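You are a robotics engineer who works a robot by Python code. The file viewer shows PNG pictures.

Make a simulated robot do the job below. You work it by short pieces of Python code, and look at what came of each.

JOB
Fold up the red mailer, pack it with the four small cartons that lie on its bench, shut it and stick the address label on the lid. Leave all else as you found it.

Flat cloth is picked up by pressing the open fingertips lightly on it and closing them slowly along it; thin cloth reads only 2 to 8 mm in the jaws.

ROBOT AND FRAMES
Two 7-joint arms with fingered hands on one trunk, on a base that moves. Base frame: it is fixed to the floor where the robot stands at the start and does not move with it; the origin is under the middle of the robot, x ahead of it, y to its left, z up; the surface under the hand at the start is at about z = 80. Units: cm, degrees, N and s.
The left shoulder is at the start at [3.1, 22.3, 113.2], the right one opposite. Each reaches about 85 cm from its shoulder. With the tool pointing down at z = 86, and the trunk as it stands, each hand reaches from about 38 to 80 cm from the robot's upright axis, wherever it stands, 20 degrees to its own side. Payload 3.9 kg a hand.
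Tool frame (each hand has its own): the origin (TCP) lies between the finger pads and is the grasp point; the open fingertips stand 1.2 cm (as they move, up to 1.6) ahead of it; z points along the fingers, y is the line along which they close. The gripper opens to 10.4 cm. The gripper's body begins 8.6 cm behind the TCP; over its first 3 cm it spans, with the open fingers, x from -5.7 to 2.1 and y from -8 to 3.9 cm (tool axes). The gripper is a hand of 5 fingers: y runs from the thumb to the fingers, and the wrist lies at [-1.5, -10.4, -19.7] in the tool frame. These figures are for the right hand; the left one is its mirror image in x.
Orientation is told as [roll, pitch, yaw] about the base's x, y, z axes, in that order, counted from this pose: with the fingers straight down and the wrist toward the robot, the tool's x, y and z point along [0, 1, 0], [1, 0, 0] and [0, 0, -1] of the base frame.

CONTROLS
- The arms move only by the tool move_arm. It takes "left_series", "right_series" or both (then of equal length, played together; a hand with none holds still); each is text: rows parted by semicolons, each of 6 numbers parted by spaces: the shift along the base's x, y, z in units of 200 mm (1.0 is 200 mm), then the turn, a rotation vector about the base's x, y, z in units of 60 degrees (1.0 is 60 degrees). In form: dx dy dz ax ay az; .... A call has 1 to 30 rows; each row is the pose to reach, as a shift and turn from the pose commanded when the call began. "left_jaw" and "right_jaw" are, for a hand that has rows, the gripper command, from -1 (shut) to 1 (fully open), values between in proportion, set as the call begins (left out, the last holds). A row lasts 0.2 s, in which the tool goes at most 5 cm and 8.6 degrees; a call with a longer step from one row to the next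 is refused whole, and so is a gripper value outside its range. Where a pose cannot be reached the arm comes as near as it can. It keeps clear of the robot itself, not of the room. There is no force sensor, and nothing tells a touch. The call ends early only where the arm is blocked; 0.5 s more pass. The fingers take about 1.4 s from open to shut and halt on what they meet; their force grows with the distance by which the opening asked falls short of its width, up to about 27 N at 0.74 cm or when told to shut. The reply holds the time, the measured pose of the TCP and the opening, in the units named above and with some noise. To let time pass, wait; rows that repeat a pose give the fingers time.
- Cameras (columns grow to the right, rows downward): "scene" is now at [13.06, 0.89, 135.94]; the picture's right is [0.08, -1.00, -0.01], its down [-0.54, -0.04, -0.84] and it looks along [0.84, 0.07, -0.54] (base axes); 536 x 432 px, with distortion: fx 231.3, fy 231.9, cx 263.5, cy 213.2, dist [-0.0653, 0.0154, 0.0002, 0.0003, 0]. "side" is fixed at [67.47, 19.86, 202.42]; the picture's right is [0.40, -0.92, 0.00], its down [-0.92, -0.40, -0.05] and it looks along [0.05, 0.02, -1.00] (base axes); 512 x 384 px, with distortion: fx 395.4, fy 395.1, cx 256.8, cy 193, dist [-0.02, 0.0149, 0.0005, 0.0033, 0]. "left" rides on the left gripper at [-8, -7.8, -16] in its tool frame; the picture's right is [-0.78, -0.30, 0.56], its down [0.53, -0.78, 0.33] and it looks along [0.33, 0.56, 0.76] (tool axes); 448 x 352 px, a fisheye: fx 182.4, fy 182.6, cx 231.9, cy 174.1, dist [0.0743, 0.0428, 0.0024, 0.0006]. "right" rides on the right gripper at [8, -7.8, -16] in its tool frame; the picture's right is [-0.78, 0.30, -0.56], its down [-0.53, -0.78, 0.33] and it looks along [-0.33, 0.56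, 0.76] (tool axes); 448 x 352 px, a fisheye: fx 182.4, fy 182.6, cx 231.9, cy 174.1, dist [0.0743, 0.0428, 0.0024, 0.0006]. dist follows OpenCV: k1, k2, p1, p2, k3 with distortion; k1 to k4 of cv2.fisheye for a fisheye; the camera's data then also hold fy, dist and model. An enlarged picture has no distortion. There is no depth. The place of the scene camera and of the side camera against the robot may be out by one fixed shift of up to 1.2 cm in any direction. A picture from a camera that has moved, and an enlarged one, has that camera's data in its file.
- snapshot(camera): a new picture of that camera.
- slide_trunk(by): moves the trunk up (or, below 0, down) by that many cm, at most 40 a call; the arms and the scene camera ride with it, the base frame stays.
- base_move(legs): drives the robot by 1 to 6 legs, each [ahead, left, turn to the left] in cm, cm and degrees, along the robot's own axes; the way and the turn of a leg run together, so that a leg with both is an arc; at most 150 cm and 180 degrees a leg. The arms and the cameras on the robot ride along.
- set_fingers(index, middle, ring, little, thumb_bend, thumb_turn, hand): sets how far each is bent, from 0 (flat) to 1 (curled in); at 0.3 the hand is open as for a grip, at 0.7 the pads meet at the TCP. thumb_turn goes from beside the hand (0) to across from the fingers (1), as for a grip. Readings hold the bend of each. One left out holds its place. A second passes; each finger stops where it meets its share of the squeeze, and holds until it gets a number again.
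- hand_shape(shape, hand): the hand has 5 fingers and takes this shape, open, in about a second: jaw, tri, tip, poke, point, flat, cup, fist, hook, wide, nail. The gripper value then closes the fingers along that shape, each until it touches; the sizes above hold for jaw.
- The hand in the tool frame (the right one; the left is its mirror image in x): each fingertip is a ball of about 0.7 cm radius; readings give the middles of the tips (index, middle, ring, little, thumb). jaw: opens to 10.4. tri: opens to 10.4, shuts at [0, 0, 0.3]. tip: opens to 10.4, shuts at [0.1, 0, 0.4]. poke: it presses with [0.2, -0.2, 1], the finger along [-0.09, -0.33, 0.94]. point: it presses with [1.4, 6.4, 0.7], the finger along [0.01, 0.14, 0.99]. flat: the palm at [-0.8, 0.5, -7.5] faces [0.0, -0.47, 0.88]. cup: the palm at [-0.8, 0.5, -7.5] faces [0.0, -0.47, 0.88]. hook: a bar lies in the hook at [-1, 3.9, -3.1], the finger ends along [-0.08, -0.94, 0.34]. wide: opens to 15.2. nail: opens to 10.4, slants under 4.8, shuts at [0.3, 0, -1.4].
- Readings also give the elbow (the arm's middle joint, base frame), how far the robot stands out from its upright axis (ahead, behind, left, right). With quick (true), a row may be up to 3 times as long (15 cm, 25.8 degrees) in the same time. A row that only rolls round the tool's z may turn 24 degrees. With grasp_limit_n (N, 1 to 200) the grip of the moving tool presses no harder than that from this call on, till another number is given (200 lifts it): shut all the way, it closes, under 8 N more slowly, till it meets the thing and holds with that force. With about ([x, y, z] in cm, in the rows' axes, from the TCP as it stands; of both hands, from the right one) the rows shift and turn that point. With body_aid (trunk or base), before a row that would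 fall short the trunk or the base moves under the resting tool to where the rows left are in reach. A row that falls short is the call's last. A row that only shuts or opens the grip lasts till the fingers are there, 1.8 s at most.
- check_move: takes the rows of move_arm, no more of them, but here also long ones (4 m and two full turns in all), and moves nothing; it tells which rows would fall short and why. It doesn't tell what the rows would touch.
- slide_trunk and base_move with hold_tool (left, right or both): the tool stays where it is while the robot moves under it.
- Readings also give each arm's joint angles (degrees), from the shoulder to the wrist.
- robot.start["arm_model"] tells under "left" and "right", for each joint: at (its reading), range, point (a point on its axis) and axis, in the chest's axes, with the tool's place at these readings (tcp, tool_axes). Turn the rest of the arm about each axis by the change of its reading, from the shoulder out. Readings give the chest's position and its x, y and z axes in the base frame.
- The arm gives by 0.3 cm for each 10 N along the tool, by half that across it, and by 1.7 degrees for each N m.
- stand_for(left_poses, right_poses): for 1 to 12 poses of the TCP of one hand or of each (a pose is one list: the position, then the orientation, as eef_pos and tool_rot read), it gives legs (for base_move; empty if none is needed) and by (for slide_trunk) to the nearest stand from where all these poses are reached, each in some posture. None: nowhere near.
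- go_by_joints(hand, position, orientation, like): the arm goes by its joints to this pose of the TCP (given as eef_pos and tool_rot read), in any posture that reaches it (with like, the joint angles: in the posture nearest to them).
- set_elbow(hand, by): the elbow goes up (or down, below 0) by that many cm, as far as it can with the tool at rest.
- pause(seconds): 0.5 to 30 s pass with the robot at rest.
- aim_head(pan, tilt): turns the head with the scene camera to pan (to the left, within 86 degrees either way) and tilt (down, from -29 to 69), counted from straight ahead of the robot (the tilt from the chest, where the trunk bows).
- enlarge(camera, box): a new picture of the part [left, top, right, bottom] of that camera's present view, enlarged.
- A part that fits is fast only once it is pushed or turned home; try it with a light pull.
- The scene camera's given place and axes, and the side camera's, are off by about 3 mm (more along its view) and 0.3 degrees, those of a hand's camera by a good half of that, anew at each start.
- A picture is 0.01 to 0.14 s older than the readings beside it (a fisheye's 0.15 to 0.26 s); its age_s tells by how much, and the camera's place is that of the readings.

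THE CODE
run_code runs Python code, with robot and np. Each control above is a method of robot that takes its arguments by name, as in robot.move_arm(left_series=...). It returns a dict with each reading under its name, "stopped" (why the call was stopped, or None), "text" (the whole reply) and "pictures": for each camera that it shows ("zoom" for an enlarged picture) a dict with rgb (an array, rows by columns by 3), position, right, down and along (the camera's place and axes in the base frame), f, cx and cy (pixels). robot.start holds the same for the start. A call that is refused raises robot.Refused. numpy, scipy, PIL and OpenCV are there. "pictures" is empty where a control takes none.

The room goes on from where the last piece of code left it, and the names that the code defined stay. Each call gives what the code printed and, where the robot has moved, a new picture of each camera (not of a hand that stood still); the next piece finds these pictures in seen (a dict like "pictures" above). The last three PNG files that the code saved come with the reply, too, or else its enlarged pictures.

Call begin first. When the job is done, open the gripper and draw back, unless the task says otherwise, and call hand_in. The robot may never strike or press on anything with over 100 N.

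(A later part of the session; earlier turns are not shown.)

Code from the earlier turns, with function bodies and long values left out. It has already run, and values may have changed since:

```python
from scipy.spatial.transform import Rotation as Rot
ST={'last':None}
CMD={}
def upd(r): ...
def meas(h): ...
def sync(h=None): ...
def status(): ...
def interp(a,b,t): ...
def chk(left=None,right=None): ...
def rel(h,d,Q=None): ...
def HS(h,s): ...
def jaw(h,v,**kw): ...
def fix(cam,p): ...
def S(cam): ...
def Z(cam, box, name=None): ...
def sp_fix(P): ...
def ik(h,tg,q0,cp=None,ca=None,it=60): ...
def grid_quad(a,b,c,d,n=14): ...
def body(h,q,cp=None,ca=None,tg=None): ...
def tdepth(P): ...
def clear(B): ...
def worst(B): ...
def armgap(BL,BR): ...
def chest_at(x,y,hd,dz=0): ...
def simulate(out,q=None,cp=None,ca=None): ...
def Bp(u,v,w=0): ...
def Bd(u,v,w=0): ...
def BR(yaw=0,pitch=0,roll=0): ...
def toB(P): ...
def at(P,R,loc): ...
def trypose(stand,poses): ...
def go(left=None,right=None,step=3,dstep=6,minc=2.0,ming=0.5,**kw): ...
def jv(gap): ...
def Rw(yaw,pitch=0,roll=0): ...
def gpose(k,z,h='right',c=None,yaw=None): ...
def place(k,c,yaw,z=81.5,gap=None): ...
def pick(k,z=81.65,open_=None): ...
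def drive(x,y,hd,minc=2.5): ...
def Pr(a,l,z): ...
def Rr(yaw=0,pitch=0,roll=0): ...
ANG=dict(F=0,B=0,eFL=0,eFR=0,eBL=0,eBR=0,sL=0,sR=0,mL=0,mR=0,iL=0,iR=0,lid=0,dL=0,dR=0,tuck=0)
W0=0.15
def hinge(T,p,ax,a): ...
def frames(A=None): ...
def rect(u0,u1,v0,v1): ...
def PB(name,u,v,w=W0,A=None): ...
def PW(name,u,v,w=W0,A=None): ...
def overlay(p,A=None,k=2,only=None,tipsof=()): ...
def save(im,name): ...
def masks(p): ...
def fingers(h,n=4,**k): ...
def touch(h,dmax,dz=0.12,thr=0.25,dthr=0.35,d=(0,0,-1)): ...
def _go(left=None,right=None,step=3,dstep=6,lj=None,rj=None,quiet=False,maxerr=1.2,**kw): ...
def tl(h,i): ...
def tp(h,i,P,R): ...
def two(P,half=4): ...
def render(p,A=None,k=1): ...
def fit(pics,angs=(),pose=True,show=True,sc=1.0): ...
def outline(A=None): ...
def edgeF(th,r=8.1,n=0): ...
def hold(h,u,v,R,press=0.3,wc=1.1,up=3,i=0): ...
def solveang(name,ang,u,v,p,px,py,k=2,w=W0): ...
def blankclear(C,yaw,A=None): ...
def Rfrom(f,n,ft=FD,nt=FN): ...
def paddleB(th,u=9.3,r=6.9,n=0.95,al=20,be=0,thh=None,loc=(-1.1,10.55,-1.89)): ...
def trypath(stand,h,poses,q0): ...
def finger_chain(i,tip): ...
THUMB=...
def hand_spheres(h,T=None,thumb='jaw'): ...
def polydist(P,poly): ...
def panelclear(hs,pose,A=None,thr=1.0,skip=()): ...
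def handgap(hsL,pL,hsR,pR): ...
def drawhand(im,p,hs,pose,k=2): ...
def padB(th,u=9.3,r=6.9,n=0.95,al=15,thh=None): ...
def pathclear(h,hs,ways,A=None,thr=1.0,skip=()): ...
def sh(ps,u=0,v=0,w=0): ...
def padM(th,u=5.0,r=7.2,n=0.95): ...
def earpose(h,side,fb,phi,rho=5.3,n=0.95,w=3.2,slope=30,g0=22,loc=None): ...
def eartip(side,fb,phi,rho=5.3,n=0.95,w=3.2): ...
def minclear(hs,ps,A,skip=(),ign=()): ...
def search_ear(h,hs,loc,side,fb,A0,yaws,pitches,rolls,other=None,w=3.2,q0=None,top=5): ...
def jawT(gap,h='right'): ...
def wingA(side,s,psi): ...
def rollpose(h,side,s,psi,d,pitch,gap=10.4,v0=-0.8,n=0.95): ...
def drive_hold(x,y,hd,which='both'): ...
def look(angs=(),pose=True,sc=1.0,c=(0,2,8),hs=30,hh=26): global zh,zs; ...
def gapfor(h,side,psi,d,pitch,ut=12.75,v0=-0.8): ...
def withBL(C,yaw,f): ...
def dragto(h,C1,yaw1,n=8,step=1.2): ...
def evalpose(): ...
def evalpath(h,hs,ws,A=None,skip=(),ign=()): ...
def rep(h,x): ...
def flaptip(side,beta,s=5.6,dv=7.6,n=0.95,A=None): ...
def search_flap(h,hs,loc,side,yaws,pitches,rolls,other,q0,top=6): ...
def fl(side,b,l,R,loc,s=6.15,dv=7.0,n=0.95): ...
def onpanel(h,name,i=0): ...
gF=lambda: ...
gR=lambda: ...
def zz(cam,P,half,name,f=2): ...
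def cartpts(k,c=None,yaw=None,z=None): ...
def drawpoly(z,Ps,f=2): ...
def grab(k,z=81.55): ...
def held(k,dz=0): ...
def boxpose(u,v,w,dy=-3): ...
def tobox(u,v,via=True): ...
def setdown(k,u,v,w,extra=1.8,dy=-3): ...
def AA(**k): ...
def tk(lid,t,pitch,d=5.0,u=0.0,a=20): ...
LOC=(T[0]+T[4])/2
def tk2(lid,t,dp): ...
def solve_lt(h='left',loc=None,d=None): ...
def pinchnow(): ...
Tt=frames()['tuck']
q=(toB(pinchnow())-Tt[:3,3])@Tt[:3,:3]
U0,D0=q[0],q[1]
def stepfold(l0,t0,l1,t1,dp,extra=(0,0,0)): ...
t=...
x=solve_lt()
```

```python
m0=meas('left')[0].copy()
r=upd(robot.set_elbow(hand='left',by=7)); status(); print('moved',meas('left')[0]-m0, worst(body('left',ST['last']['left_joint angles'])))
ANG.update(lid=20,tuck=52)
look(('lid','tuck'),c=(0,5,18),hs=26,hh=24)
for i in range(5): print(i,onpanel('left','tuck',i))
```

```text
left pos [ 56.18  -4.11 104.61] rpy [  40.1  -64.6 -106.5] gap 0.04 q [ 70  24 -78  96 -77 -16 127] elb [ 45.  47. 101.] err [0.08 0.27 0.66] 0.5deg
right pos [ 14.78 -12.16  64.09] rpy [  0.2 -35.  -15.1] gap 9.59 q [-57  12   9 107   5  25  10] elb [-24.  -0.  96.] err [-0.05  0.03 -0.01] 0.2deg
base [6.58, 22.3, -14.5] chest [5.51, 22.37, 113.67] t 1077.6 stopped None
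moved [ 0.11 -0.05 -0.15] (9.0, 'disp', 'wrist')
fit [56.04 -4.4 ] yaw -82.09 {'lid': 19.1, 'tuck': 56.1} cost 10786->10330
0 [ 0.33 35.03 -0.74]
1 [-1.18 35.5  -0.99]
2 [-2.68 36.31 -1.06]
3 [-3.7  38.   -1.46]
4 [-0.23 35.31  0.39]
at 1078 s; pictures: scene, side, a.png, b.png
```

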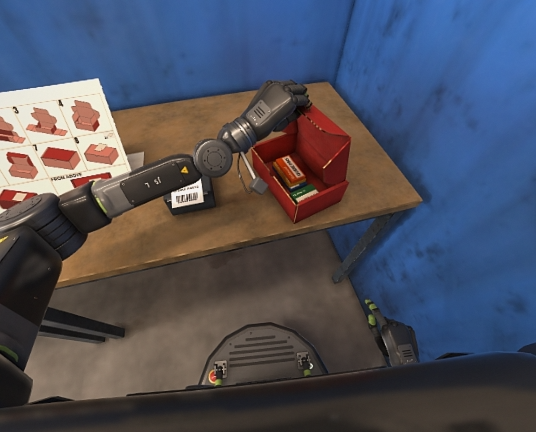

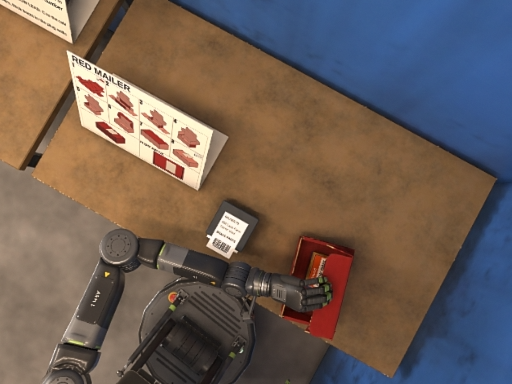

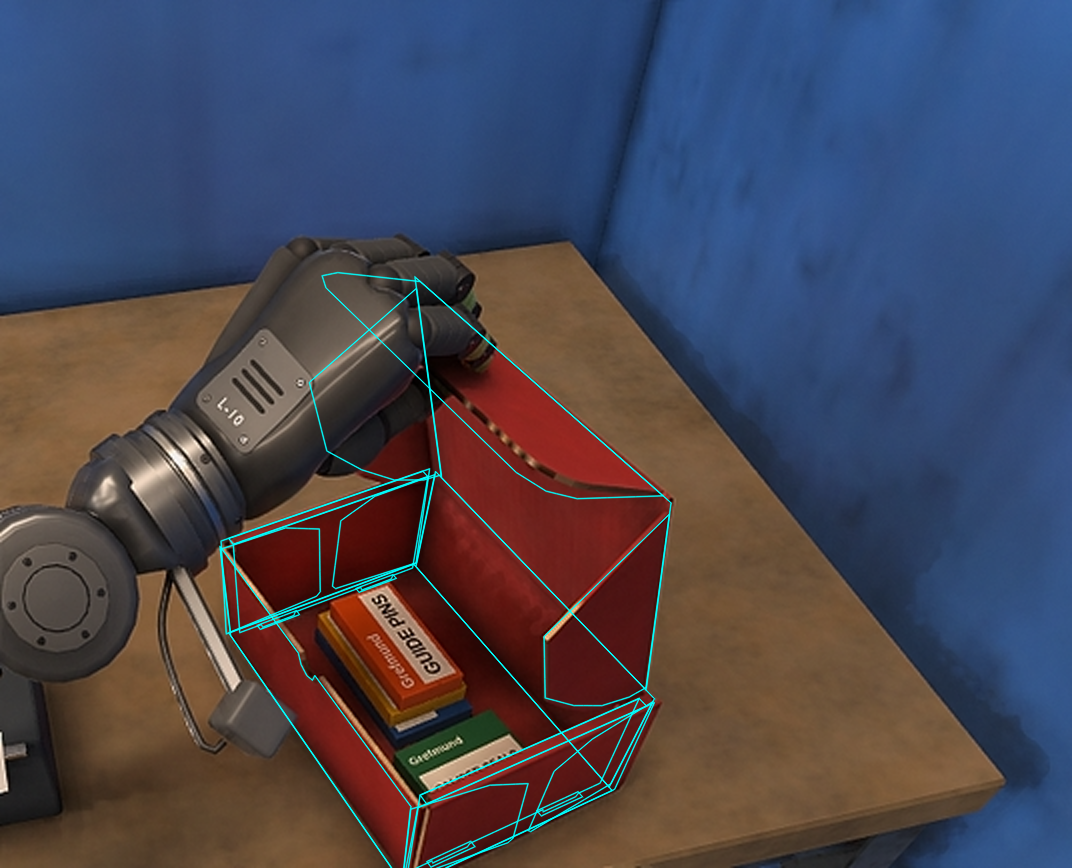

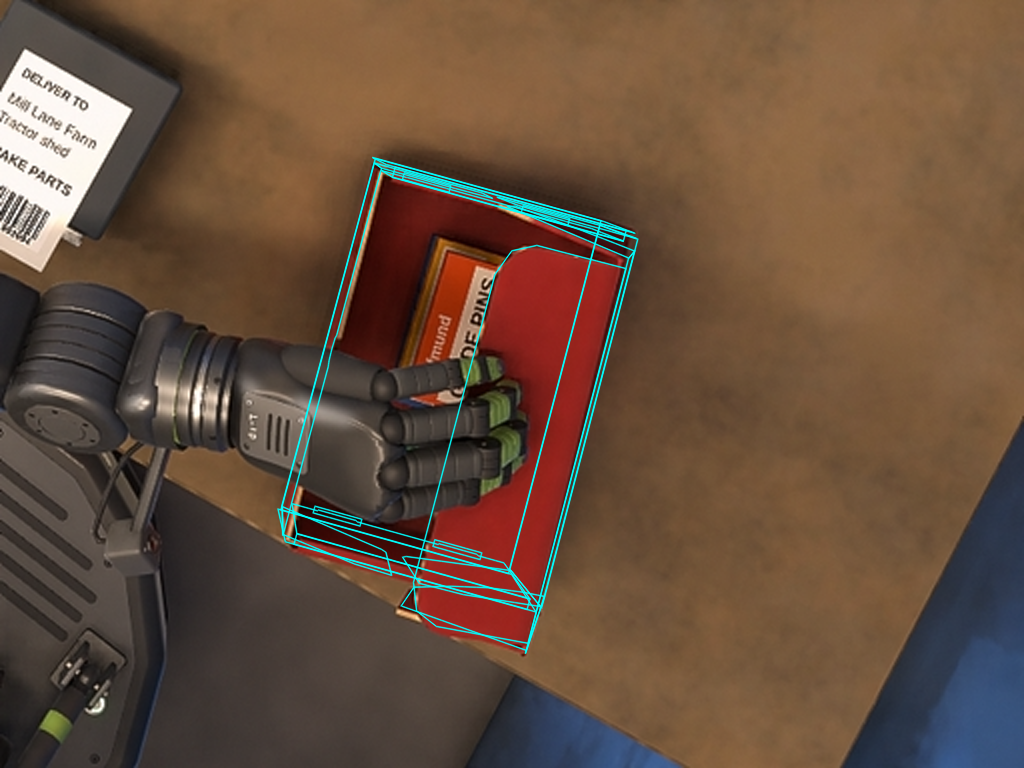

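```python
ANG.update(lid=19.5,tuck=51)
t=51
for k in range(3):
    e=stepfold(19.5,t,19.5,t+12,-4); t+=12
    if e>1.15: break
x=solve_lt(); ANG.update(lid=x[0],tuck=x[1]+3)
look(('lid','tuck'),c=(0,5,16),hs=26,hh=24)
for i in range(5): print(i,onpanel('left','tuck',i))
```

```text
(19.5, 63) err [0.04 0.2  0.74] est [19.56 61.01] elb [44.49, 47.39, 99.27] q [ 66.  24. -78.  94. -93. -20. 140.] (6.6, 'disp', 'wrist')
(19.5, 75) err [-0.12  0.48  0.81] est [20.77 69.94] elb [44.22, 47.23, 98.66] q [  66.   23.  -80.   92. -101.  -27.  147.] (4.1, 'disp', 'wrist')
plan {'left': (1.6, 'disp', 'wrist')} {'left': 0} (38.4, 'cam', 'h2') {'left': array([  64,   21,  -83,   88, -106,  -34,  152])}
Traceback (most recent call last):
  File "code187", line 5, in <module>
    e=stepfold(19.5,t,19.5,t+12,-4); t+=12
  File "code185", line 8, in stepfold
    go(left=at(c,BR(0,dp)@BR(0,0).T@R,LOC),step=0.5,dstep=3,quiet=True,maxerr=1.6)
    ~~^^^^^^^^^^^^^^^^^^^^^^^^^^^^^^^^^^^^^^^^^^^^^^^^^^^^^^^^^^^^^^^^^^^^^^^^^^^^
  File "code22", line 11, in go
    if bad: raise RuntimeError('plan refused')
            ^^^^^^^^^^^^^^^^^^^^^^^^^^^^^^^^^^
RuntimeError: plan refused
at 1079 s; pictures: scene, left, side
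```

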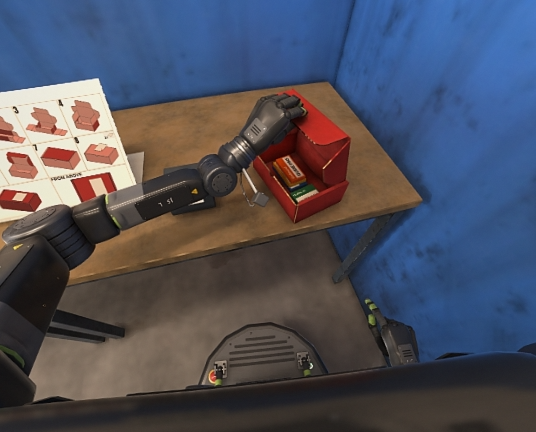

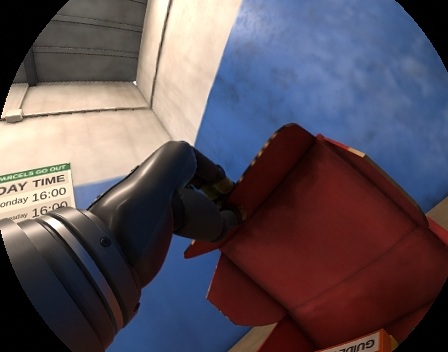

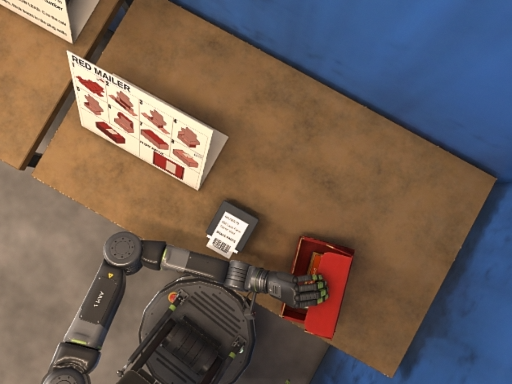

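```python
e=stepfold(19.5,72,19.5,82,0)
if e<1.15: e=stepfold(19.5,82,19.5,90,0)
x=solve_lt(); ANG.update(lid=x[0],tuck=x[1]+3)
look(('lid','tuck'),c=(0,5,16),hs=26,hh=24)
for i in range(5): print(i,onpanel('left','tuck',i))
z=zz('left',PW('tuck',3,33),12,'c.png')
```

```text
(19.5, 82) err [-0.09  0.41  1.01] est [20.31 77.42] elb [44.06, 46.61, 98.69] q [  65.   23.  -81.   91. -102.  -28.  148.] (3.6, 'disp', 'wrist')
  clearance left (3.1, 'disp', 'wrist')
(19.5, 90) err [-0.05  0.44  1.24] est [20.06 82.78] elb [43.78, 46.34, 98.32] q [  65.   22.  -82.   90. -103.  -30.  149.] (3.1, 'disp', 'wrist')
fit [56.04 -4.42] yaw -81.27 {'lid': 18.9, 'tuck': 88.8} cost 10667->10091
0 [ 0.3  34.92 -0.75]
1 [-1.1  35.28 -1.06]
2 [-2.61 36.22 -1.14]
3 [-3.63 37.28 -2.32]
4 [-0.24 35.72  0.32]
at 1081 s; pictures: scene, left, side, a.png, b.png, c.png
```

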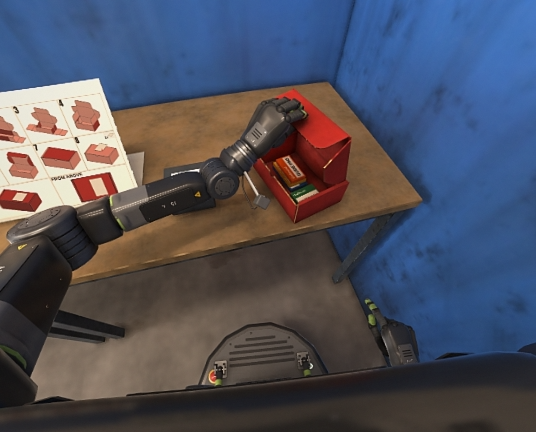

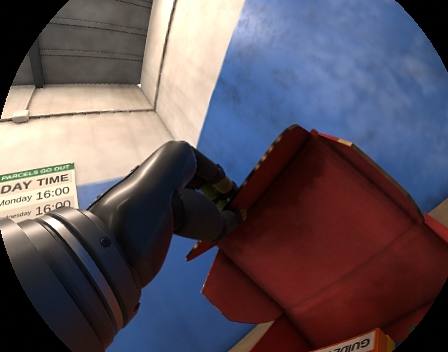

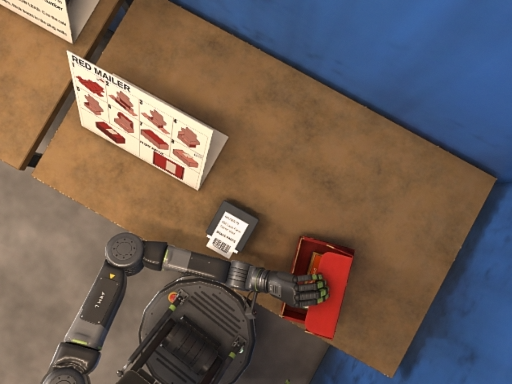

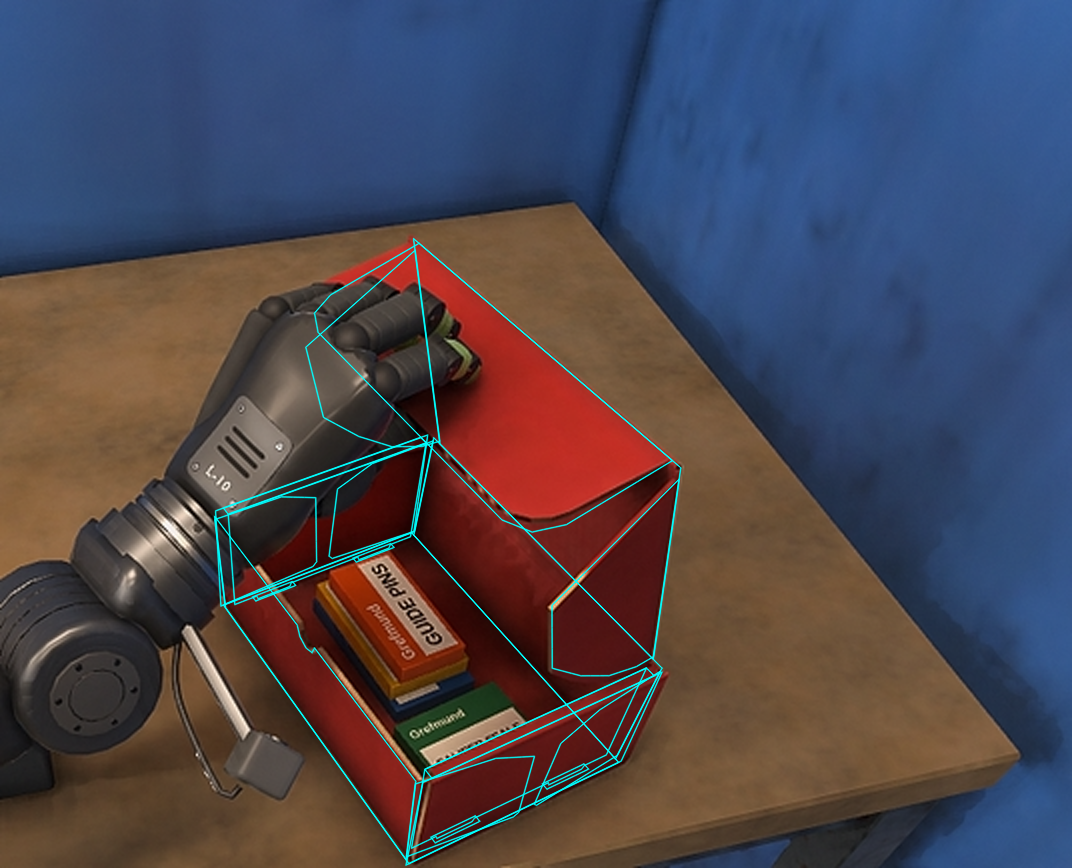

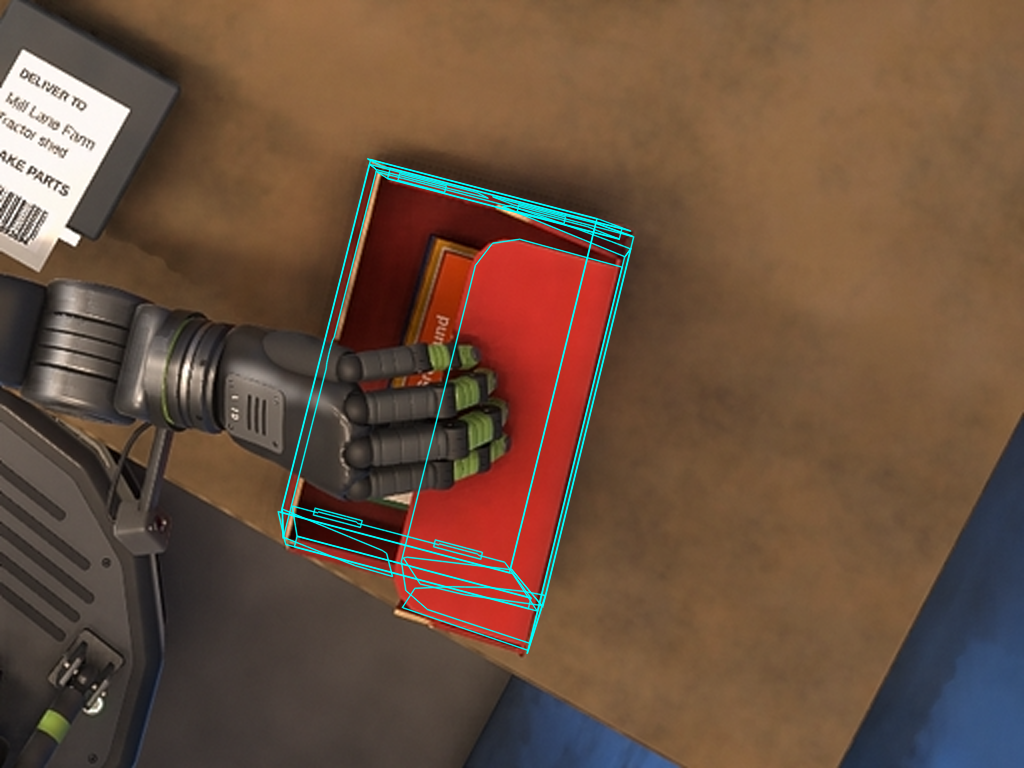

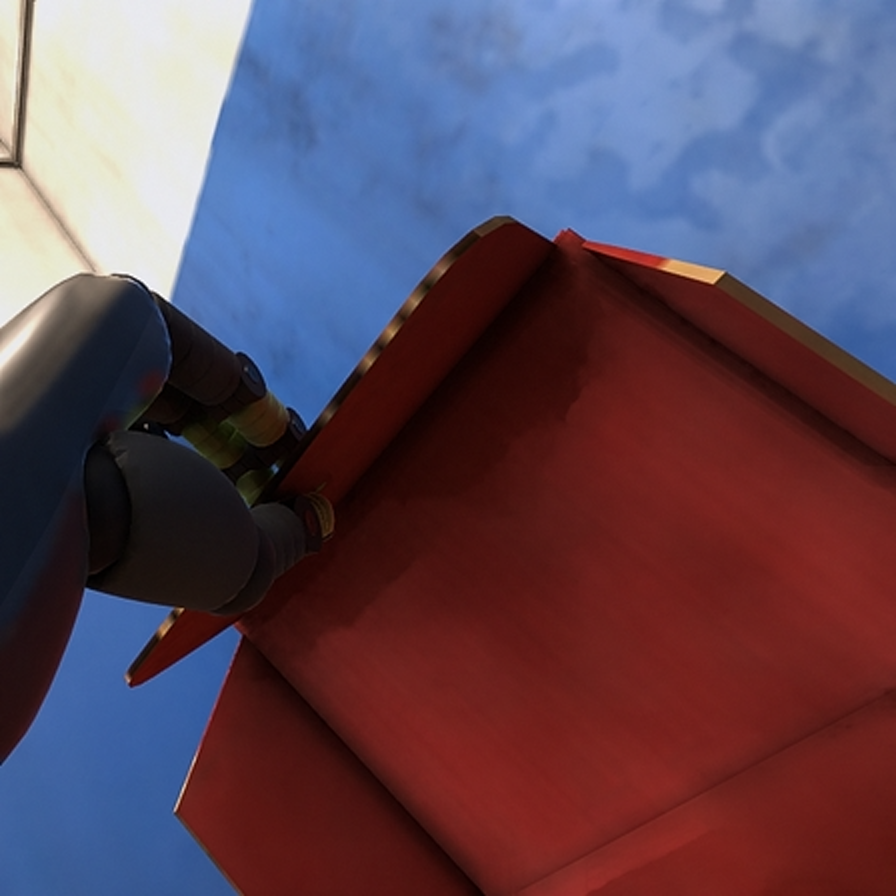

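```python
upd(robot.pause(seconds=2))
e=stepfold(19.5,86,19,76,1,extra=(0,-0.2,0.6))
e=stepfold(19,76,18,66,3,extra=(0,0,0.2))
e=stepfold(18,66,17,56,4)
e=stepfold(17,56,16,50,3)
```

```text
(19, 76) err [-0.02  0.19  0.43] est [19.54 75.67] elb [43.94, 46.97, 98.48] q [  66.   23.  -80.   92. -100.  -26.  147.] (4.3, 'disp', 'wrist')
(18, 66) err [-0.08  0.25  0.27] est [18.68 65.19] elb [44.02, 46.73, 98.3] q [ 65.  23. -76.  94. -94. -18. 140.] (6.6, 'disp', 'wrist')
(17, 56) err [-0.01  0.3   0.03] est [17.49 59.08] elb [44.33, 46.42, 99.23] q [ 66.  22. -74.  95. -76. -13. 123.] (8.7, 'disp', 'fa1')
(16, 50) err [ 0.23  0.19 -0.01] est [15.62 55.43] elb [46.17, 46.49, 102.64] q [ 73.  23. -80.  95. -62. -14. 115.] (10.6, 'disp', 'wrist')
at 1087 s; pictures: scene, left, side
```

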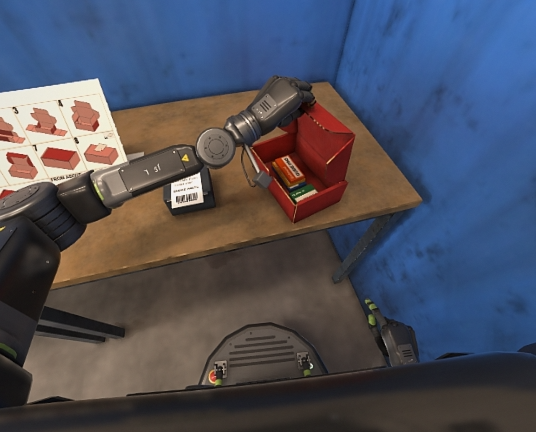

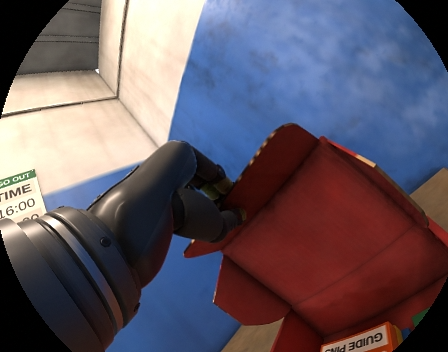

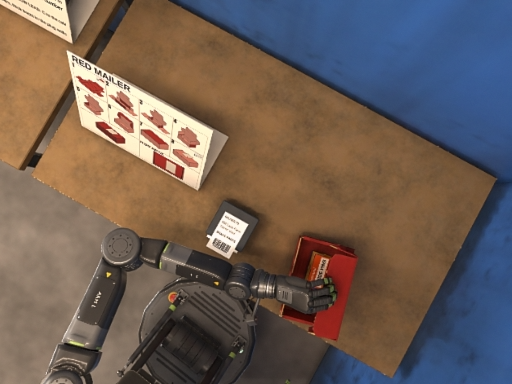

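```python
jaw('left',jv(2)); jaw('left',jv(6)); upd(robot.pause(seconds=0.5)); rep('left','open'); sync('left')
p,R=CMD['left']
w=[(p-R[:,2]*3,R),(p-R[:,2]*6+Bd(0,0,1),R),(p+Bd(1,-8,6),BR(0,15)@BR(0,0).T@R)]
ANG.update(lid=13,tuck=50)
print(pathclear('left',hand_spheres('left'),w,thr=2))
go(left=w,step=1.5)
look(('lid','tuck','dL','dR','B'),c=(0,5,16),hs=26,hh=24)
```

```text
open 5.93 [ 0.79  2.83 27.68] [-0.9   2.51 28.13] [-2.2   1.84 28.78] [-1.11 -0.66 21.33] err [ 0.23  0.2  -0.01]
{'tuck': (1.4, 'indextip', 2, 11)}
plan {'left': (10.9, 'disp', 'wrist')} {'left': 0} (38.8, 'cam', 'up1') {'left': array([ 110,   36, -106,  112,  -22,  -16,  104])}
left pos [ 54.07   2.58 110.98] rpy [ 28.2 -47.7 -96.2] gap 5.93 q [ 110   36 -105  112  -20  -16  102] elb [ 45.  54. 120.] err [-0.2  -0.1   0.22] 0.3deg
right pos [ 14.85 -12.22  64.16] rpy [  0.1 -34.9 -15. ] gap 9.59 q [-57  12   9 107   5  25  10] elb [-24.  -1.  96.] err [ 0.02 -0.03  0.06] 0.2deg
base [6.58, 22.3, -14.5] chest [5.55, 22.34, 113.71] t 1093.5 stopped None
  clearance left (22.4, 'disp', 'wrist')
fit [56.15 -4.41] yaw -81.26 {'lid': 12.2, 'tuck': 53.0, 'dL': 85.3, 'dR': 86.6, 'B': 85.6} cost 13978->12033
at 1093 s; pictures: scene, left, side, a.png, b.png
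```

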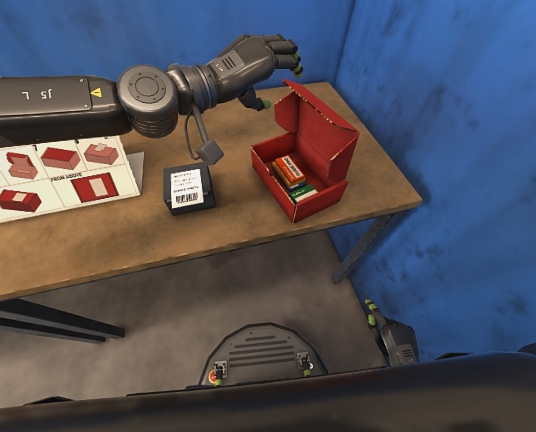

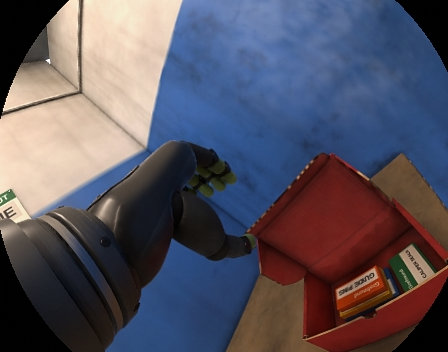

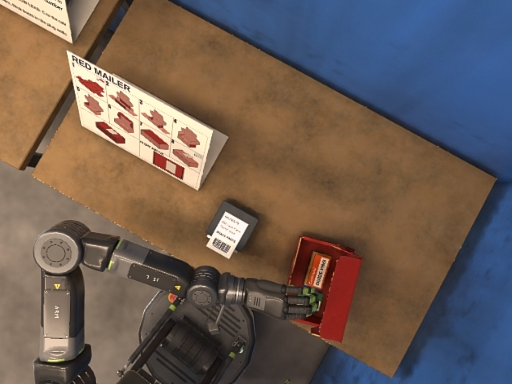

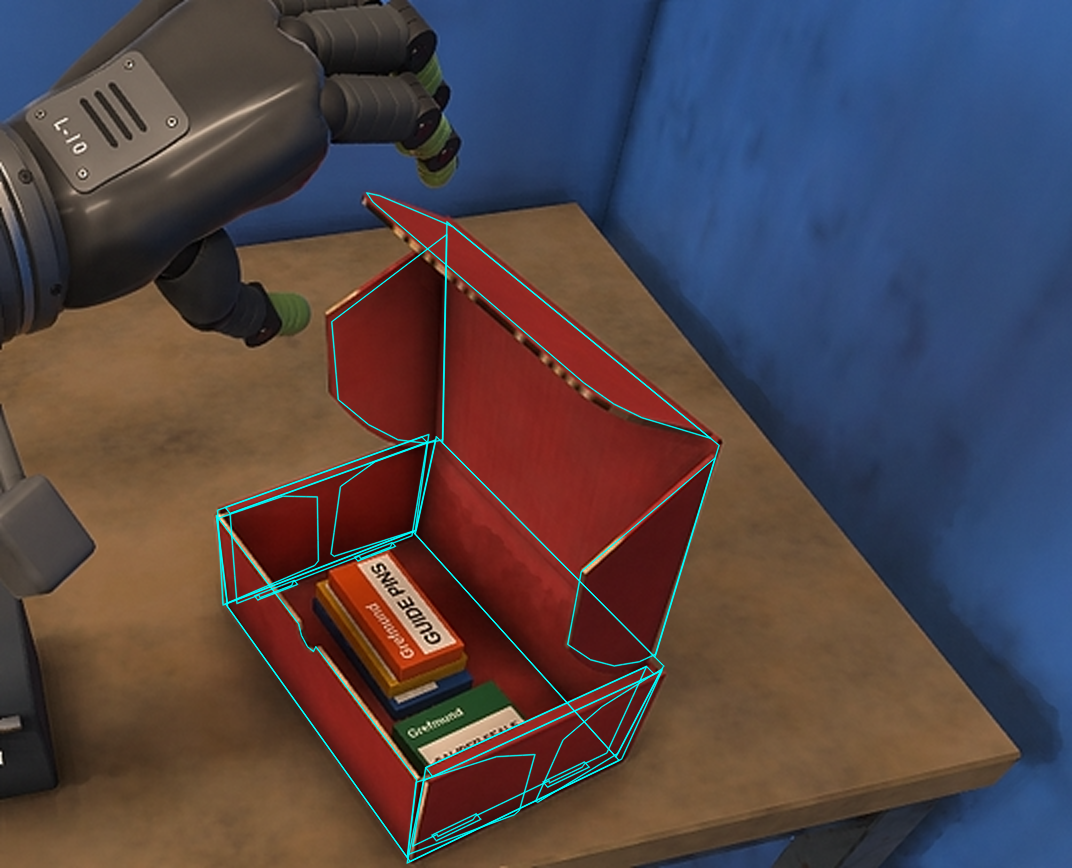

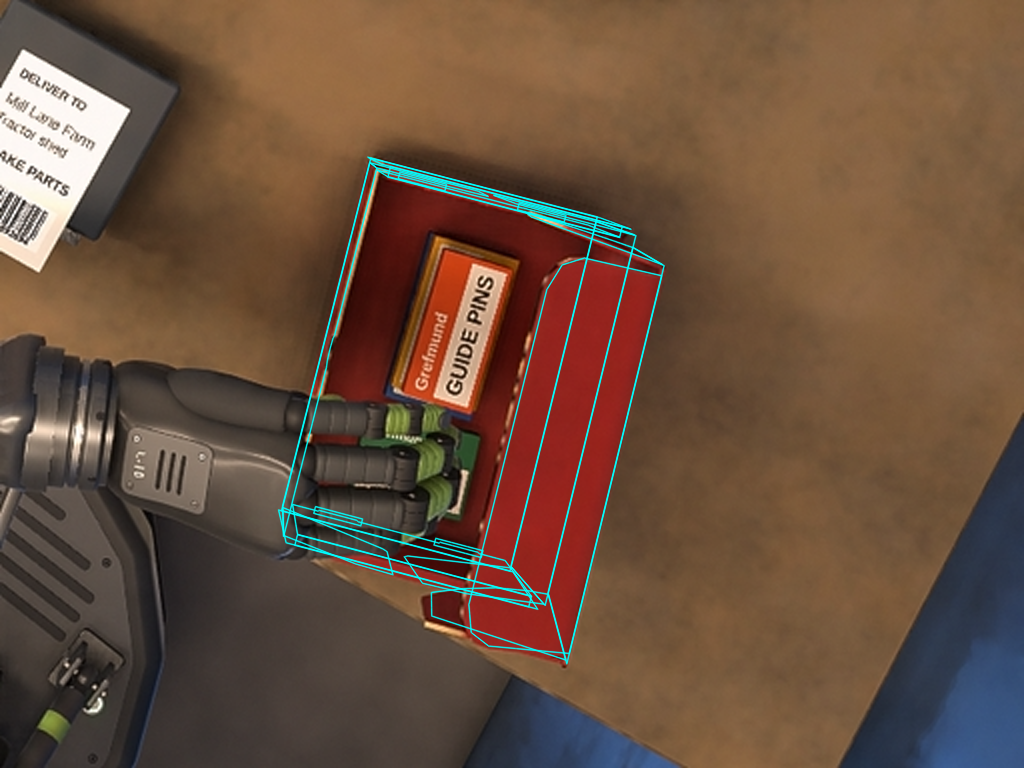

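```python
print(THUMB.keys())
ANG.update(tuck=54,B=86)
TR=np.array([[0.6,5.9,0.3],[-1.1,5.9,0.4],[-2.8,6,0],[-4.3,5.7,-1.9],[5,-1,-6]])
for k in THUMB:
    try: print(k,THUMB[k](TR[4]))
    except Exception as e: print(k,e)
def Rblock(p=33,a=20):
    return Rot.from_rotvec(Bd(0,1,0)*np.radians(a)).as_matrix()@BR(0,p)
for a in (20,35):
    R=Rblock(33,a); ps=at(PW('B',0,7.65+6.7,W0-0.9),R,TR[1])
    print(a,R[:,2],[toB(ps[0]+R@t) for t in TR])
    for st in [(6.58,22.3,-14.5,0),(12,22,-14.5,0),(14,20,-20,0)]:
        trypath(st,'right',[sh(ps,u=10,v=5,w=8),sh(ps,v=3),ps],[75,-30,30,90,-70,-80,-50])
```

```text
dict_keys(['jaw', 'nail', 'poke', 'point', 'line'])
jaw [[0.3, -3.0, -10.2], [0.2, np.float64(-3.588181818181818), -5], [0.1, np.float64(-2.5545454545454542), -2.0], array([ 5., -1., -6.])]
nail [[0.3, -3.0, -10.2], [0.1, -4.2, -5], [0, np.float64(-3.3), -2.0], array([ 5., -1., -6.])]
poke [[0.3, -3.0, -10.2], [0.3, -4.4, -4.8], [0.8, -2, -2.3], array([ 5., -1., -6.])]
point [[0.6, -3.0, -10.2], [1, -2.2, -4.6], [1.5, 1.2, -1.9], array([ 5., -1., -6.])]
line [array([  1.2,  -3. , -10.2]), array([ 3.1, -2. , -8.1]), array([ 4.16, -1.44, -6.92]), array([ 5., -1., -6.])]
20 [ 0.2   0.58 -0.79] [array([-1.57,  9.07,  7.43]), array([-0.  ,  9.02,  6.77]), array([1.69, 9.32, 6.45]), array([ 3.7 , 10.1 ,  7.59]), array([-2.61,  6.71, 17.43])]
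(6.58, 22.3, -14.5, 0)
   e4.2 [  70  -23   48  103  -49 -115   12] (15.4, 'wall', 'h2') elb [ 34.   4. 102.] wr [ 41. -21. 118.]
   e0.0 [  56  -23   33   91  -33 -108   37] (12.0, 'table', 'elbow') elb [31.  5. 96.] wr [ 48. -15. 111.]
   e0.0 [  52  -23   26   95  -29 -111   42] (11.5, 'table', 'elbow') elb [30.  5. 94.] wr [ 48. -12. 111.]
(12, 22, -14.5, 0)
   e5.8 [  88  -23   73  108  -69 -115  -12] (10.4, 'wall', 'wrist') elb [ 42.   2. 110.] wr [ 40. -27. 118.]
   e0.3 [  49  -23   30  105  -31 -115   33] (7.8, 'table', 'elbow') elb [35.  5. 93.] wr [ 48. -15. 111.]
   e1.3 [  43  -23   22  109  -27 -115   40] (7.5, 'table', 'elbow') elb [32.  6. 91.] wr [ 48. -12. 110.]
(14, 20, -20, 0)
   e8.3 [  37  -23   18  130  -26 -115   30] (7.4, 'table', 'elbow') elb [30.  3. 89.] wr [ 37. -14. 113.]
   e1.4 [  42  -23   17  106  -23 -115   41] (7.0, 'table', 'elbow') elb [32.  2. 90.] wr [ 48. -15. 110.]
   e1.9 [  37  -23   10  110  -21 -115   47] (7.4, 'table', 'elbow') elb [31.  3. 89.] wr [ 47. -11. 109.]
35 [ 0.39  0.61 -0.69] [array([-1.34,  9.07,  7.81]), array([-0.  ,  9.02,  6.77]), array([1.55, 9.32, 6.03]), array([ 3.79, 10.1 ,  6.6 ]), array([ 0.24,  6.71, 17.74])]
(6.58, 22.3, -14.5, 0)
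   e3.4 [  52  -23   40  122  -22 -115   23] (11.4, 'table', 'elbow') elb [30.  5. 94.] wr [ 33. -18. 113.]
   e0.0 [  47  -23   33  104  -16 -103   36] (11.3, 'table', 'elbow') elb [28.  5. 92.] wr [ 43. -16. 108.]
   e0.0 [  42  -23   26  107  -14 -104   42] (11.3, 'table', 'h2') elb [27.  6. 90.] wr [ 42. -13. 108.]
(12, 22, -14.5, 0)
   e5.8 [  42  -23   37  135  -15 -115   25] (7.5, 'table', 'elbow') elb [32.  6. 90.] wr [ 33. -15. 111.]
   e0.0 [  41  -23   32  116  -14 -110   34] (7.5, 'table', 'elbow') elb [31.  6. 90.] wr [ 43. -16. 108.]
   e0.0 [  36  -23   25  119  -12 -111   40] (8.2, 'table', 'elbow') elb [30.  7. 88.] wr [ 42. -13. 108.]
(14, 20, -20, 0)
   e6.0 [  33  -23   25  138   -8 -115   34] (8.4, 'table', 'elbow') elb [28.  4. 87.] wr [ 32. -15. 110.]
   e0.0 [  35  -23   20  117  -10 -111   41] (7.7, 'table', 'elbow') elb [30.  3. 88.] wr [ 43. -16. 108.]
   e0.0 [  31  -23   14  120   -9 -111   46] (8.7, 'table', 'elbow') elb [28.  4. 87.] wr [ 42. -13. 108.]
at 1093 s; pictures: none, as the robot has not moved
```

```python
RNG={h:np.array(robot.start['arm_model'][h]['range']) for h in ['left','right']}
print(RNG['right'].tolist())
def search(h,ps,st,n=25,seed=0,it=80):
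    cp,ca=chest_at(*st); rs=np.random.RandomState(seed); res=[]
    for k in range(n):
        q=RNG[h][:,0]+rs.rand(7)*(RNG[h][:,1]-RNG[h][:,0]); q[3]=90; q[0]=rs.uniform(0,110); q[1]=rs.uniform(-10,60)
        q,e=ik(h,ps,q,cp,ca,it=it)
        if e>0.2: continue
        B=body(h,q,cp,ca); m=np.minimum(q-RNG[h][:,0],RNG[h][:,1]-q).min(); w=worst(B)
        res.append((min(m/3,w[0]),round(m),w,np.round(q).astype(int).tolist(),np.round(B[3,:3]).tolist()))
    res.sort(key=lambda x:-x[0]); return res
for p,a in [(33,35),(33,55),(33,70),(20,35),(20,55)]:
    R=Rblock(p,a); ps=at(PW('B',0,7.65+6.3,W0-0.9),R,TR[1])
    for st in [(6.58,22.3,-14.5,0),(8,16,-14.5,0)]:
        r=search('right',ps,st,n=14)
        print(p,a,st,r[0] if r else None)
```

```text
[[-66.0, 170.0], [-23.0, 147.0], [-147.0, 147.0], [2.0, 144.0], [-164.0, 164.0], [-115.0, 115.0], [-172.0, 172.0]]
33 35 (6.58, 22.3, -14.5, 0) (np.float64(8.929990562909666), 27, (10.2, 'wall', 'elbow'), [45, 38, -32, 107, -137, 85, -74], [17.0, -23.0, 94.0])
33 35 (8, 16, -14.5, 0) (6.5, 21, (6.5, 'wall', 'elbow'), [44, 33, -36, 114, -143, 91, -66], [20.0, -28.0, 93.0])
33 55 (6.58, 22.3, -14.5, 0) (8.1, 28, (8.1, 'table', 'h2'), [19, 21, -5, 116, 29, -72, 85], [11.0, -14.0, 84.0])
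33 55 (8, 16, -14.5, 0) (np.float64(7.077503293734381), 21, (8.1, 'table', 'h2'), [16, 9, -7, 123, 17, -77, 85], [12.0, -14.0, 82.0])
33 70 (6.58, 22.3, -14.5, 0) (5.6, 29, (5.6, 'table', 'h2'), [8, 17, 0, 115, 33, -50, 76], [6.0, -11.0, 82.0])
33 70 (8, 16, -14.5, 0) (5.6, 22, (5.6, 'table', 'h2'), [4, 5, -2, 122, 22, -54, 74], [7.0, -10.0, 80.0])
20 35 (6.58, 22.3, -14.5, 0) (np.float64(8.536666977524467), 26, (10.0, 'wall', 'elbow'), [51, 38, -47, 111, 30, -89, 120], [19.0, -24.0, 96.0])
20 35 (8, 16, -14.5, 0) (np.float64(5.968917039547094), 18, (6.9, 'wall', 'elbow'), [52, 32, -51, 115, 25, -97, 126], [23.0, -27.0, 95.0])
20 55 (6.58, 22.3, -14.5, 0) (8.1, 25, (8.1, 'table', 'h2'), [17, 2, -2, 119, 2, -75, 79], [13.0, -3.0, 82.0])
20 55 (8, 16, -14.5, 0) (np.float64(6.836920318833388), 21, (7.2, 'wall', 'elbow'), [31, 33, -42, 123, 3, -78, 128], [15.0, -26.0, 89.0])
at 1093 s; pictures: none, as the robot has not moved
```

```python
HS('right','flat'); upd(robot.pause(seconds=0.5)); print(ST['last']['right_fingertips'],ST['last']['right_bend'])
T=fingers('right',index=0.3,middle=0.3,ring=0.3,little=0.3)
sync('right')
hsB=hand_spheres('right',thumb='line')
RB=Rblock(30,50); pb=at(PW('B',-0.5,7.65+6.1,W0-0.9),RB,T[1])
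print([toB(pb[0]+RB@t) for t in T])
w=[(Pr(24,-24,78),Rr(5,-55,5)),(Pr(32,-26,92),interp((np.zeros(3),Rr(5,-55,5)),(np.zeros(3),RB),0.5)[1]),sh(pb,u=12,v=5,w=7)]
print(w[2][0]); print(evalpath('right',hsB,w)); print(evalpath('right',hsB,w+[sh(pb,v=3,w=1),sh(pb,v=1)]))
print(chk(right=w+[sh(pb,v=3,w=1),pb]))
print(panelclear(hsB,pb,thr=3))
```

```text
[[1.12, 9.57, -2.49], [-1.09, 10.61, -1.91], [-3.13, 9.84, -2.35], [-5.44, 7.5, -3.6], [4.03, 5.67, -4.64]] [0.0, 0.0, 0.0, 0.01, 0.32, 0.0]
right bend [0.34, 0.3, 0.3, 0.34, 0.33, 0.11] tips [[0.52, 5.4, 0.37], [-1.07, 5.91, 0.35], [-2.71, 6.01, 0.07], [-4.72, 5.33, -1.71], [4.18, 5.63, -4.76]]
[array([-1.34,  8.52,  7.54]), array([-0.5 ,  8.97,  6.17]), array([0.7 , 9.2 , 5.04]), array([3.43, 9.5 , 4.71]), array([-0.38, 11.29, 13.13])]
[ 44.37 -15.35  96.09]
((3, '', ''), (12.9, 'wall', 'elbow'), np.float64(4.5), (23.9, 'h2', 'cam'), array([ 15,  33,  12, 131,  44, -90,  89]))
((-1.3, 'lid', 'thumb0'), (8.7, 'table', 'h2'), np.float64(4.5), (17.0, 'h2', 'cam'), array([ 24,  22,  -9, 113,  25, -77,  89]))
right hand would fall short: row 2, 3, 4 (row 2: joint 4 at its end (1 is at the shoulder); short by 7.9 cm and 21.0 degrees; another posture of the arm reaches the last pose; with body_aid the robot looks for a place from which the rows are in reach)
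right fingertips at the last pose, as now bent (base frame): [[58.8, -12.6, 87.6], [58.0, -13.2, 86.2], [56.8, -13.7, 85.1], [54.2, -14.3, 84.8], [58.3, -15.5, 93.1]]
{'B': (-0.5, 'indextip'), 'lid': (-1.5, 'thumb0'), 'tuck': (0.3, 'cam'), 'eBR': (2.1, 'palm'), 'sR': (2.0, 'palm'), 'mR': (2.1, 'palm'), 'iR': (2.1, 'palm'), 'dR': (-1.2, 'palm')}
at 1100 s; pictures: scene, right, side
```

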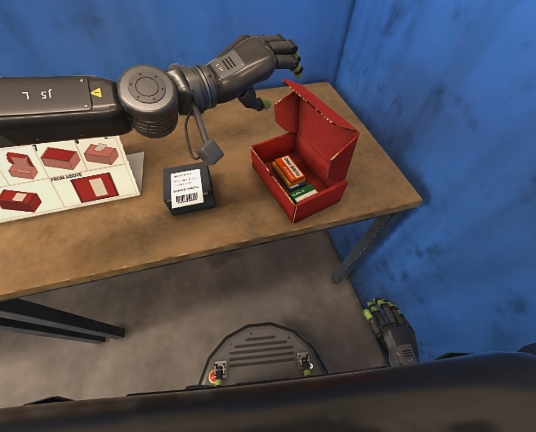

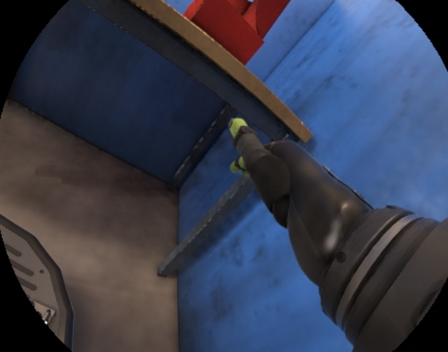

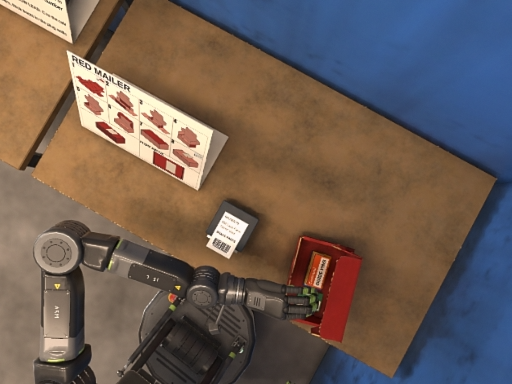

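```python
for p,a in [(42,55),(42,70),(50,55),(50,70),(50,85)]:
    R=Rblock(p,a); ps=at(PW('B',-0.5,7.65+5.9,W0-0.9),R,T[1])
    c=panelclear(hsB,ps,thr=2.2); c.pop('B',None)
    print(p,a,c,[toB(ps[0]+R@t).round(1).tolist() for t in T[:3]])
    for st in [(6.58,22.3,-14.5,0),(3,20,-14.5,0)]:
        r=search('right',ps,st,n=10)
        print('    ',st,r[0] if r else None)
```

```text
42 55 {'lid': (-0.2, 'index2'), 'dR': (0.7, 'thumb0')} [[-1.1, 8.6, 7.5], [-0.5, 9.0, 6.0], [0.6, 9.2, 4.7]]
     (6.58, 22.3, -14.5, 0) (7.5, 34, (7.5, 'table', 'h2'), [22, 32, -9, 110, 47, -65, 85], [10.0, -19.0, 87.0])
     (3, 20, -14.5, 0) (7.5, 39, (7.5, 'table', 'h2'), [27, 25, -12, 105, 41, -66, 84], [10.0, -19.0, 86.0])
42 70 {'lid': (-0.2, 'indextip'), 'eBR': (1.7, 'palm'), 'sR': (1.9, 'palm'), 'dR': (0.2, 'thumb0')} [[-0.7, 8.6, 7.6], [-0.5, 9.0, 6.0], [0.2, 9.2, 4.5]]
     (6.58, 22.3, -14.5, 0) (5.1, 34, (5.1, 'table', 'h2'), [11, 32, -7, 110, 52, -41, 75], [5.0, -18.0, 86.0])
     (3, 20, -14.5, 0) (5.1, 39, (5.1, 'table', 'h2'), [17, 25, -9, 105, 46, -44, 75], [5.0, -18.0, 85.0])
50 55 {'lid': (-0.1, 'indextip')} [[-1.1, 8.6, 7.5], [-0.5, 9.0, 6.0], [0.5, 9.2, 4.7]]
     (6.58, 22.3, -14.5, 0) (7.3, 32, (7.3, 'table', 'h2'), [24, 13, 10, 104, -131, 83, -118], [14.0, -11.0, 84.0])
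     (3, 20, -14.5, 0) (7.3, 28, (7.3, 'table', 'h2'), [29, 10, 6, 99, -136, 80, -117], [14.0, -12.0, 85.0])
50 70 {'lid': (-0.1, 'indextip'), 'dR': (1.9, 'thumb0')} [[-0.7, 8.6, 7.6], [-0.5, 9.0, 6.0], [0.2, 9.2, 4.5]]
     (6.58, 22.3, -14.5, 0) (4.9, 21, (4.9, 'table', 'h2'), [21, -2, 26, 104, -128, 79, -141], [15.0, -3.0, 82.0])
     (3, 20, -14.5, 0) (4.9, 19, (4.9, 'table', 'h2'), [24, -4, 22, 100, -133, 76, -141], [13.0, -4.0, 83.0])
50 85 {'lid': (-0.1, 'indextip'), 'eBR': (1.8, 'thumb0'), 'sR': (1.9, 'thumb0'), 'dR': (1.8, 'thumb0'), 'TABLE': (1.7, 'littletip')} [[-0.3, 8.6, 7.6], [-0.5, 9.0, 6.0], [-0.3, 9.2, 4.3]]
     (6.58, 22.3, -14.5, 0) (2.4, 47, (2.4, 'table', 'h2'), [10, 38, -13, 97, 108, -23, 22], [3.0, -21.0, 87.0])
     (3, 20, -14.5, 0) (2.4, 50, (2.4, 'table', 'h2'), [17, 35, -18, 94, 101, -21, 27], [3.0, -22.0, 87.0])
at 1100 s; pictures: none, as the robot has not moved
```

```python
T=fingers('right',index=0.3,little=0.25,n=2)
hsB=hand_spheres('right',thumb='line')
RB=Rblock(50,55); pb=at(PW('B',-0.5,7.65+5.9,W0-0.9),RB,T[1])
R1=Rr(5,-55,5)
def mixR(Ra,Rb,t): return interp((np.zeros(3),Ra),(np.zeros(3),Rb),t)[1]
w=[(Pr(24,-24,78),R1),(np.array([31,-12,84.5]),mixR(R1,RB,0.15)),(np.array([41,-15,88.]),mixR(R1,RB,0.45)),sh(pb,u=6,v=5,w=3),sh(pb,v=3)]
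print([x[0] for x in w])
print(evalpath('right',hsB,w)); print(chk(right=w+[pb]))
```

```text
right bend [0.34, 0.3, 0.3, 0.29, 0.33, 0.11] tips [[0.52, 5.4, 0.37], [-1.07, 5.91, 0.35], [-2.71, 6.01, 0.07], [-4.78, 5.76, -1.93], [4.18, 5.63, -4.76]]
[array([23.81, -6.94, 78.  ]), array([ 31. , -12. ,  84.5]), array([ 41., -15.,  88.]), array([ 49.06, -16.05,  92.58]), array([ 54.69, -13.16,  89.58])]
((2.5, 'B', 'indextip'), (7.3, 'table', 'h2'), 0, (26.1, 'h2', 'cam'), array([ 25,  35,  -5,  99,  64, -65,  71]))
every row is in reach
right fingertips at the last pose, as now bent (base frame): [[58.6, -12.7, 87.6], [58.0, -13.2, 86.0], [57.0, -13.7, 84.8], [54.8, -15.3, 83.9], [58.7, -16.8, 92.3]]
at 1102 s; pictures: scene, side
```

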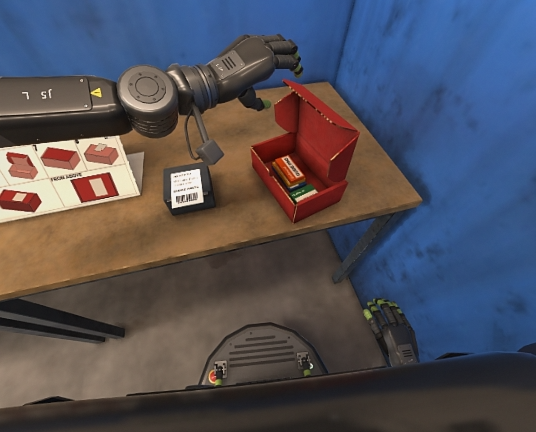

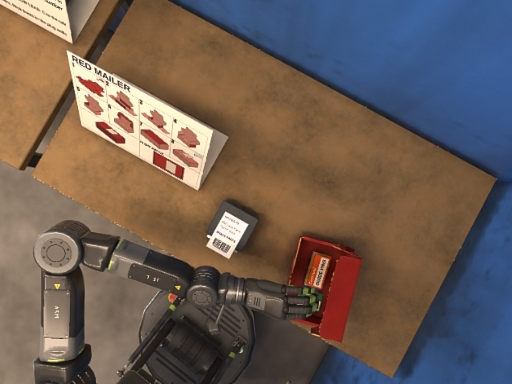

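```python
go(right=w[:1],quiet=True); print(ST['last']['right_elbow'],worst(body('right',ST['last']['right_joint angles'])))
go(right=w[1:3],quiet=True); print(ST['last']['right_elbow'],worst(body('right',ST['last']['right_joint angles'])))
go(right=w[3:4])
```

```text
[-23.78, -1.83, 96.11] (21.0, 'table', 'h2')
[-8.48, -17.79, 88.34] (10.4, 'table', 'h2')
plan {'right': (9.4, 'wall', 'elbow')} {'right': 0} (26.3, 'h2', 'cam') {'right': array([ 17,  41,   4, 107,  71, -69,  71])}
left pos [ 54.16   2.57 110.94] rpy [ 28.1 -47.5 -96.2] gap 5.93 q [ 110   36 -105  112  -20  -16  102] elb [ 45.  54. 120.] err [-0.11 -0.11  0.18] 0.1deg
right pos [ 49.06 -15.97  92.74] rpy [ 65.7  25.9 -36.8] gap 4.75 q [ 17  42   4 108  72 -69  72] elb [  6. -23.  90.] err [0.   0.08 0.16] 0.2deg
base [6.58, 22.3, -14.5] chest [5.7, 22.27, 113.61] t 1109.3 stopped None
  clearance right (9.3, 'wall', 'elbow')
at 1109 s; pictures: scene, right, side
```

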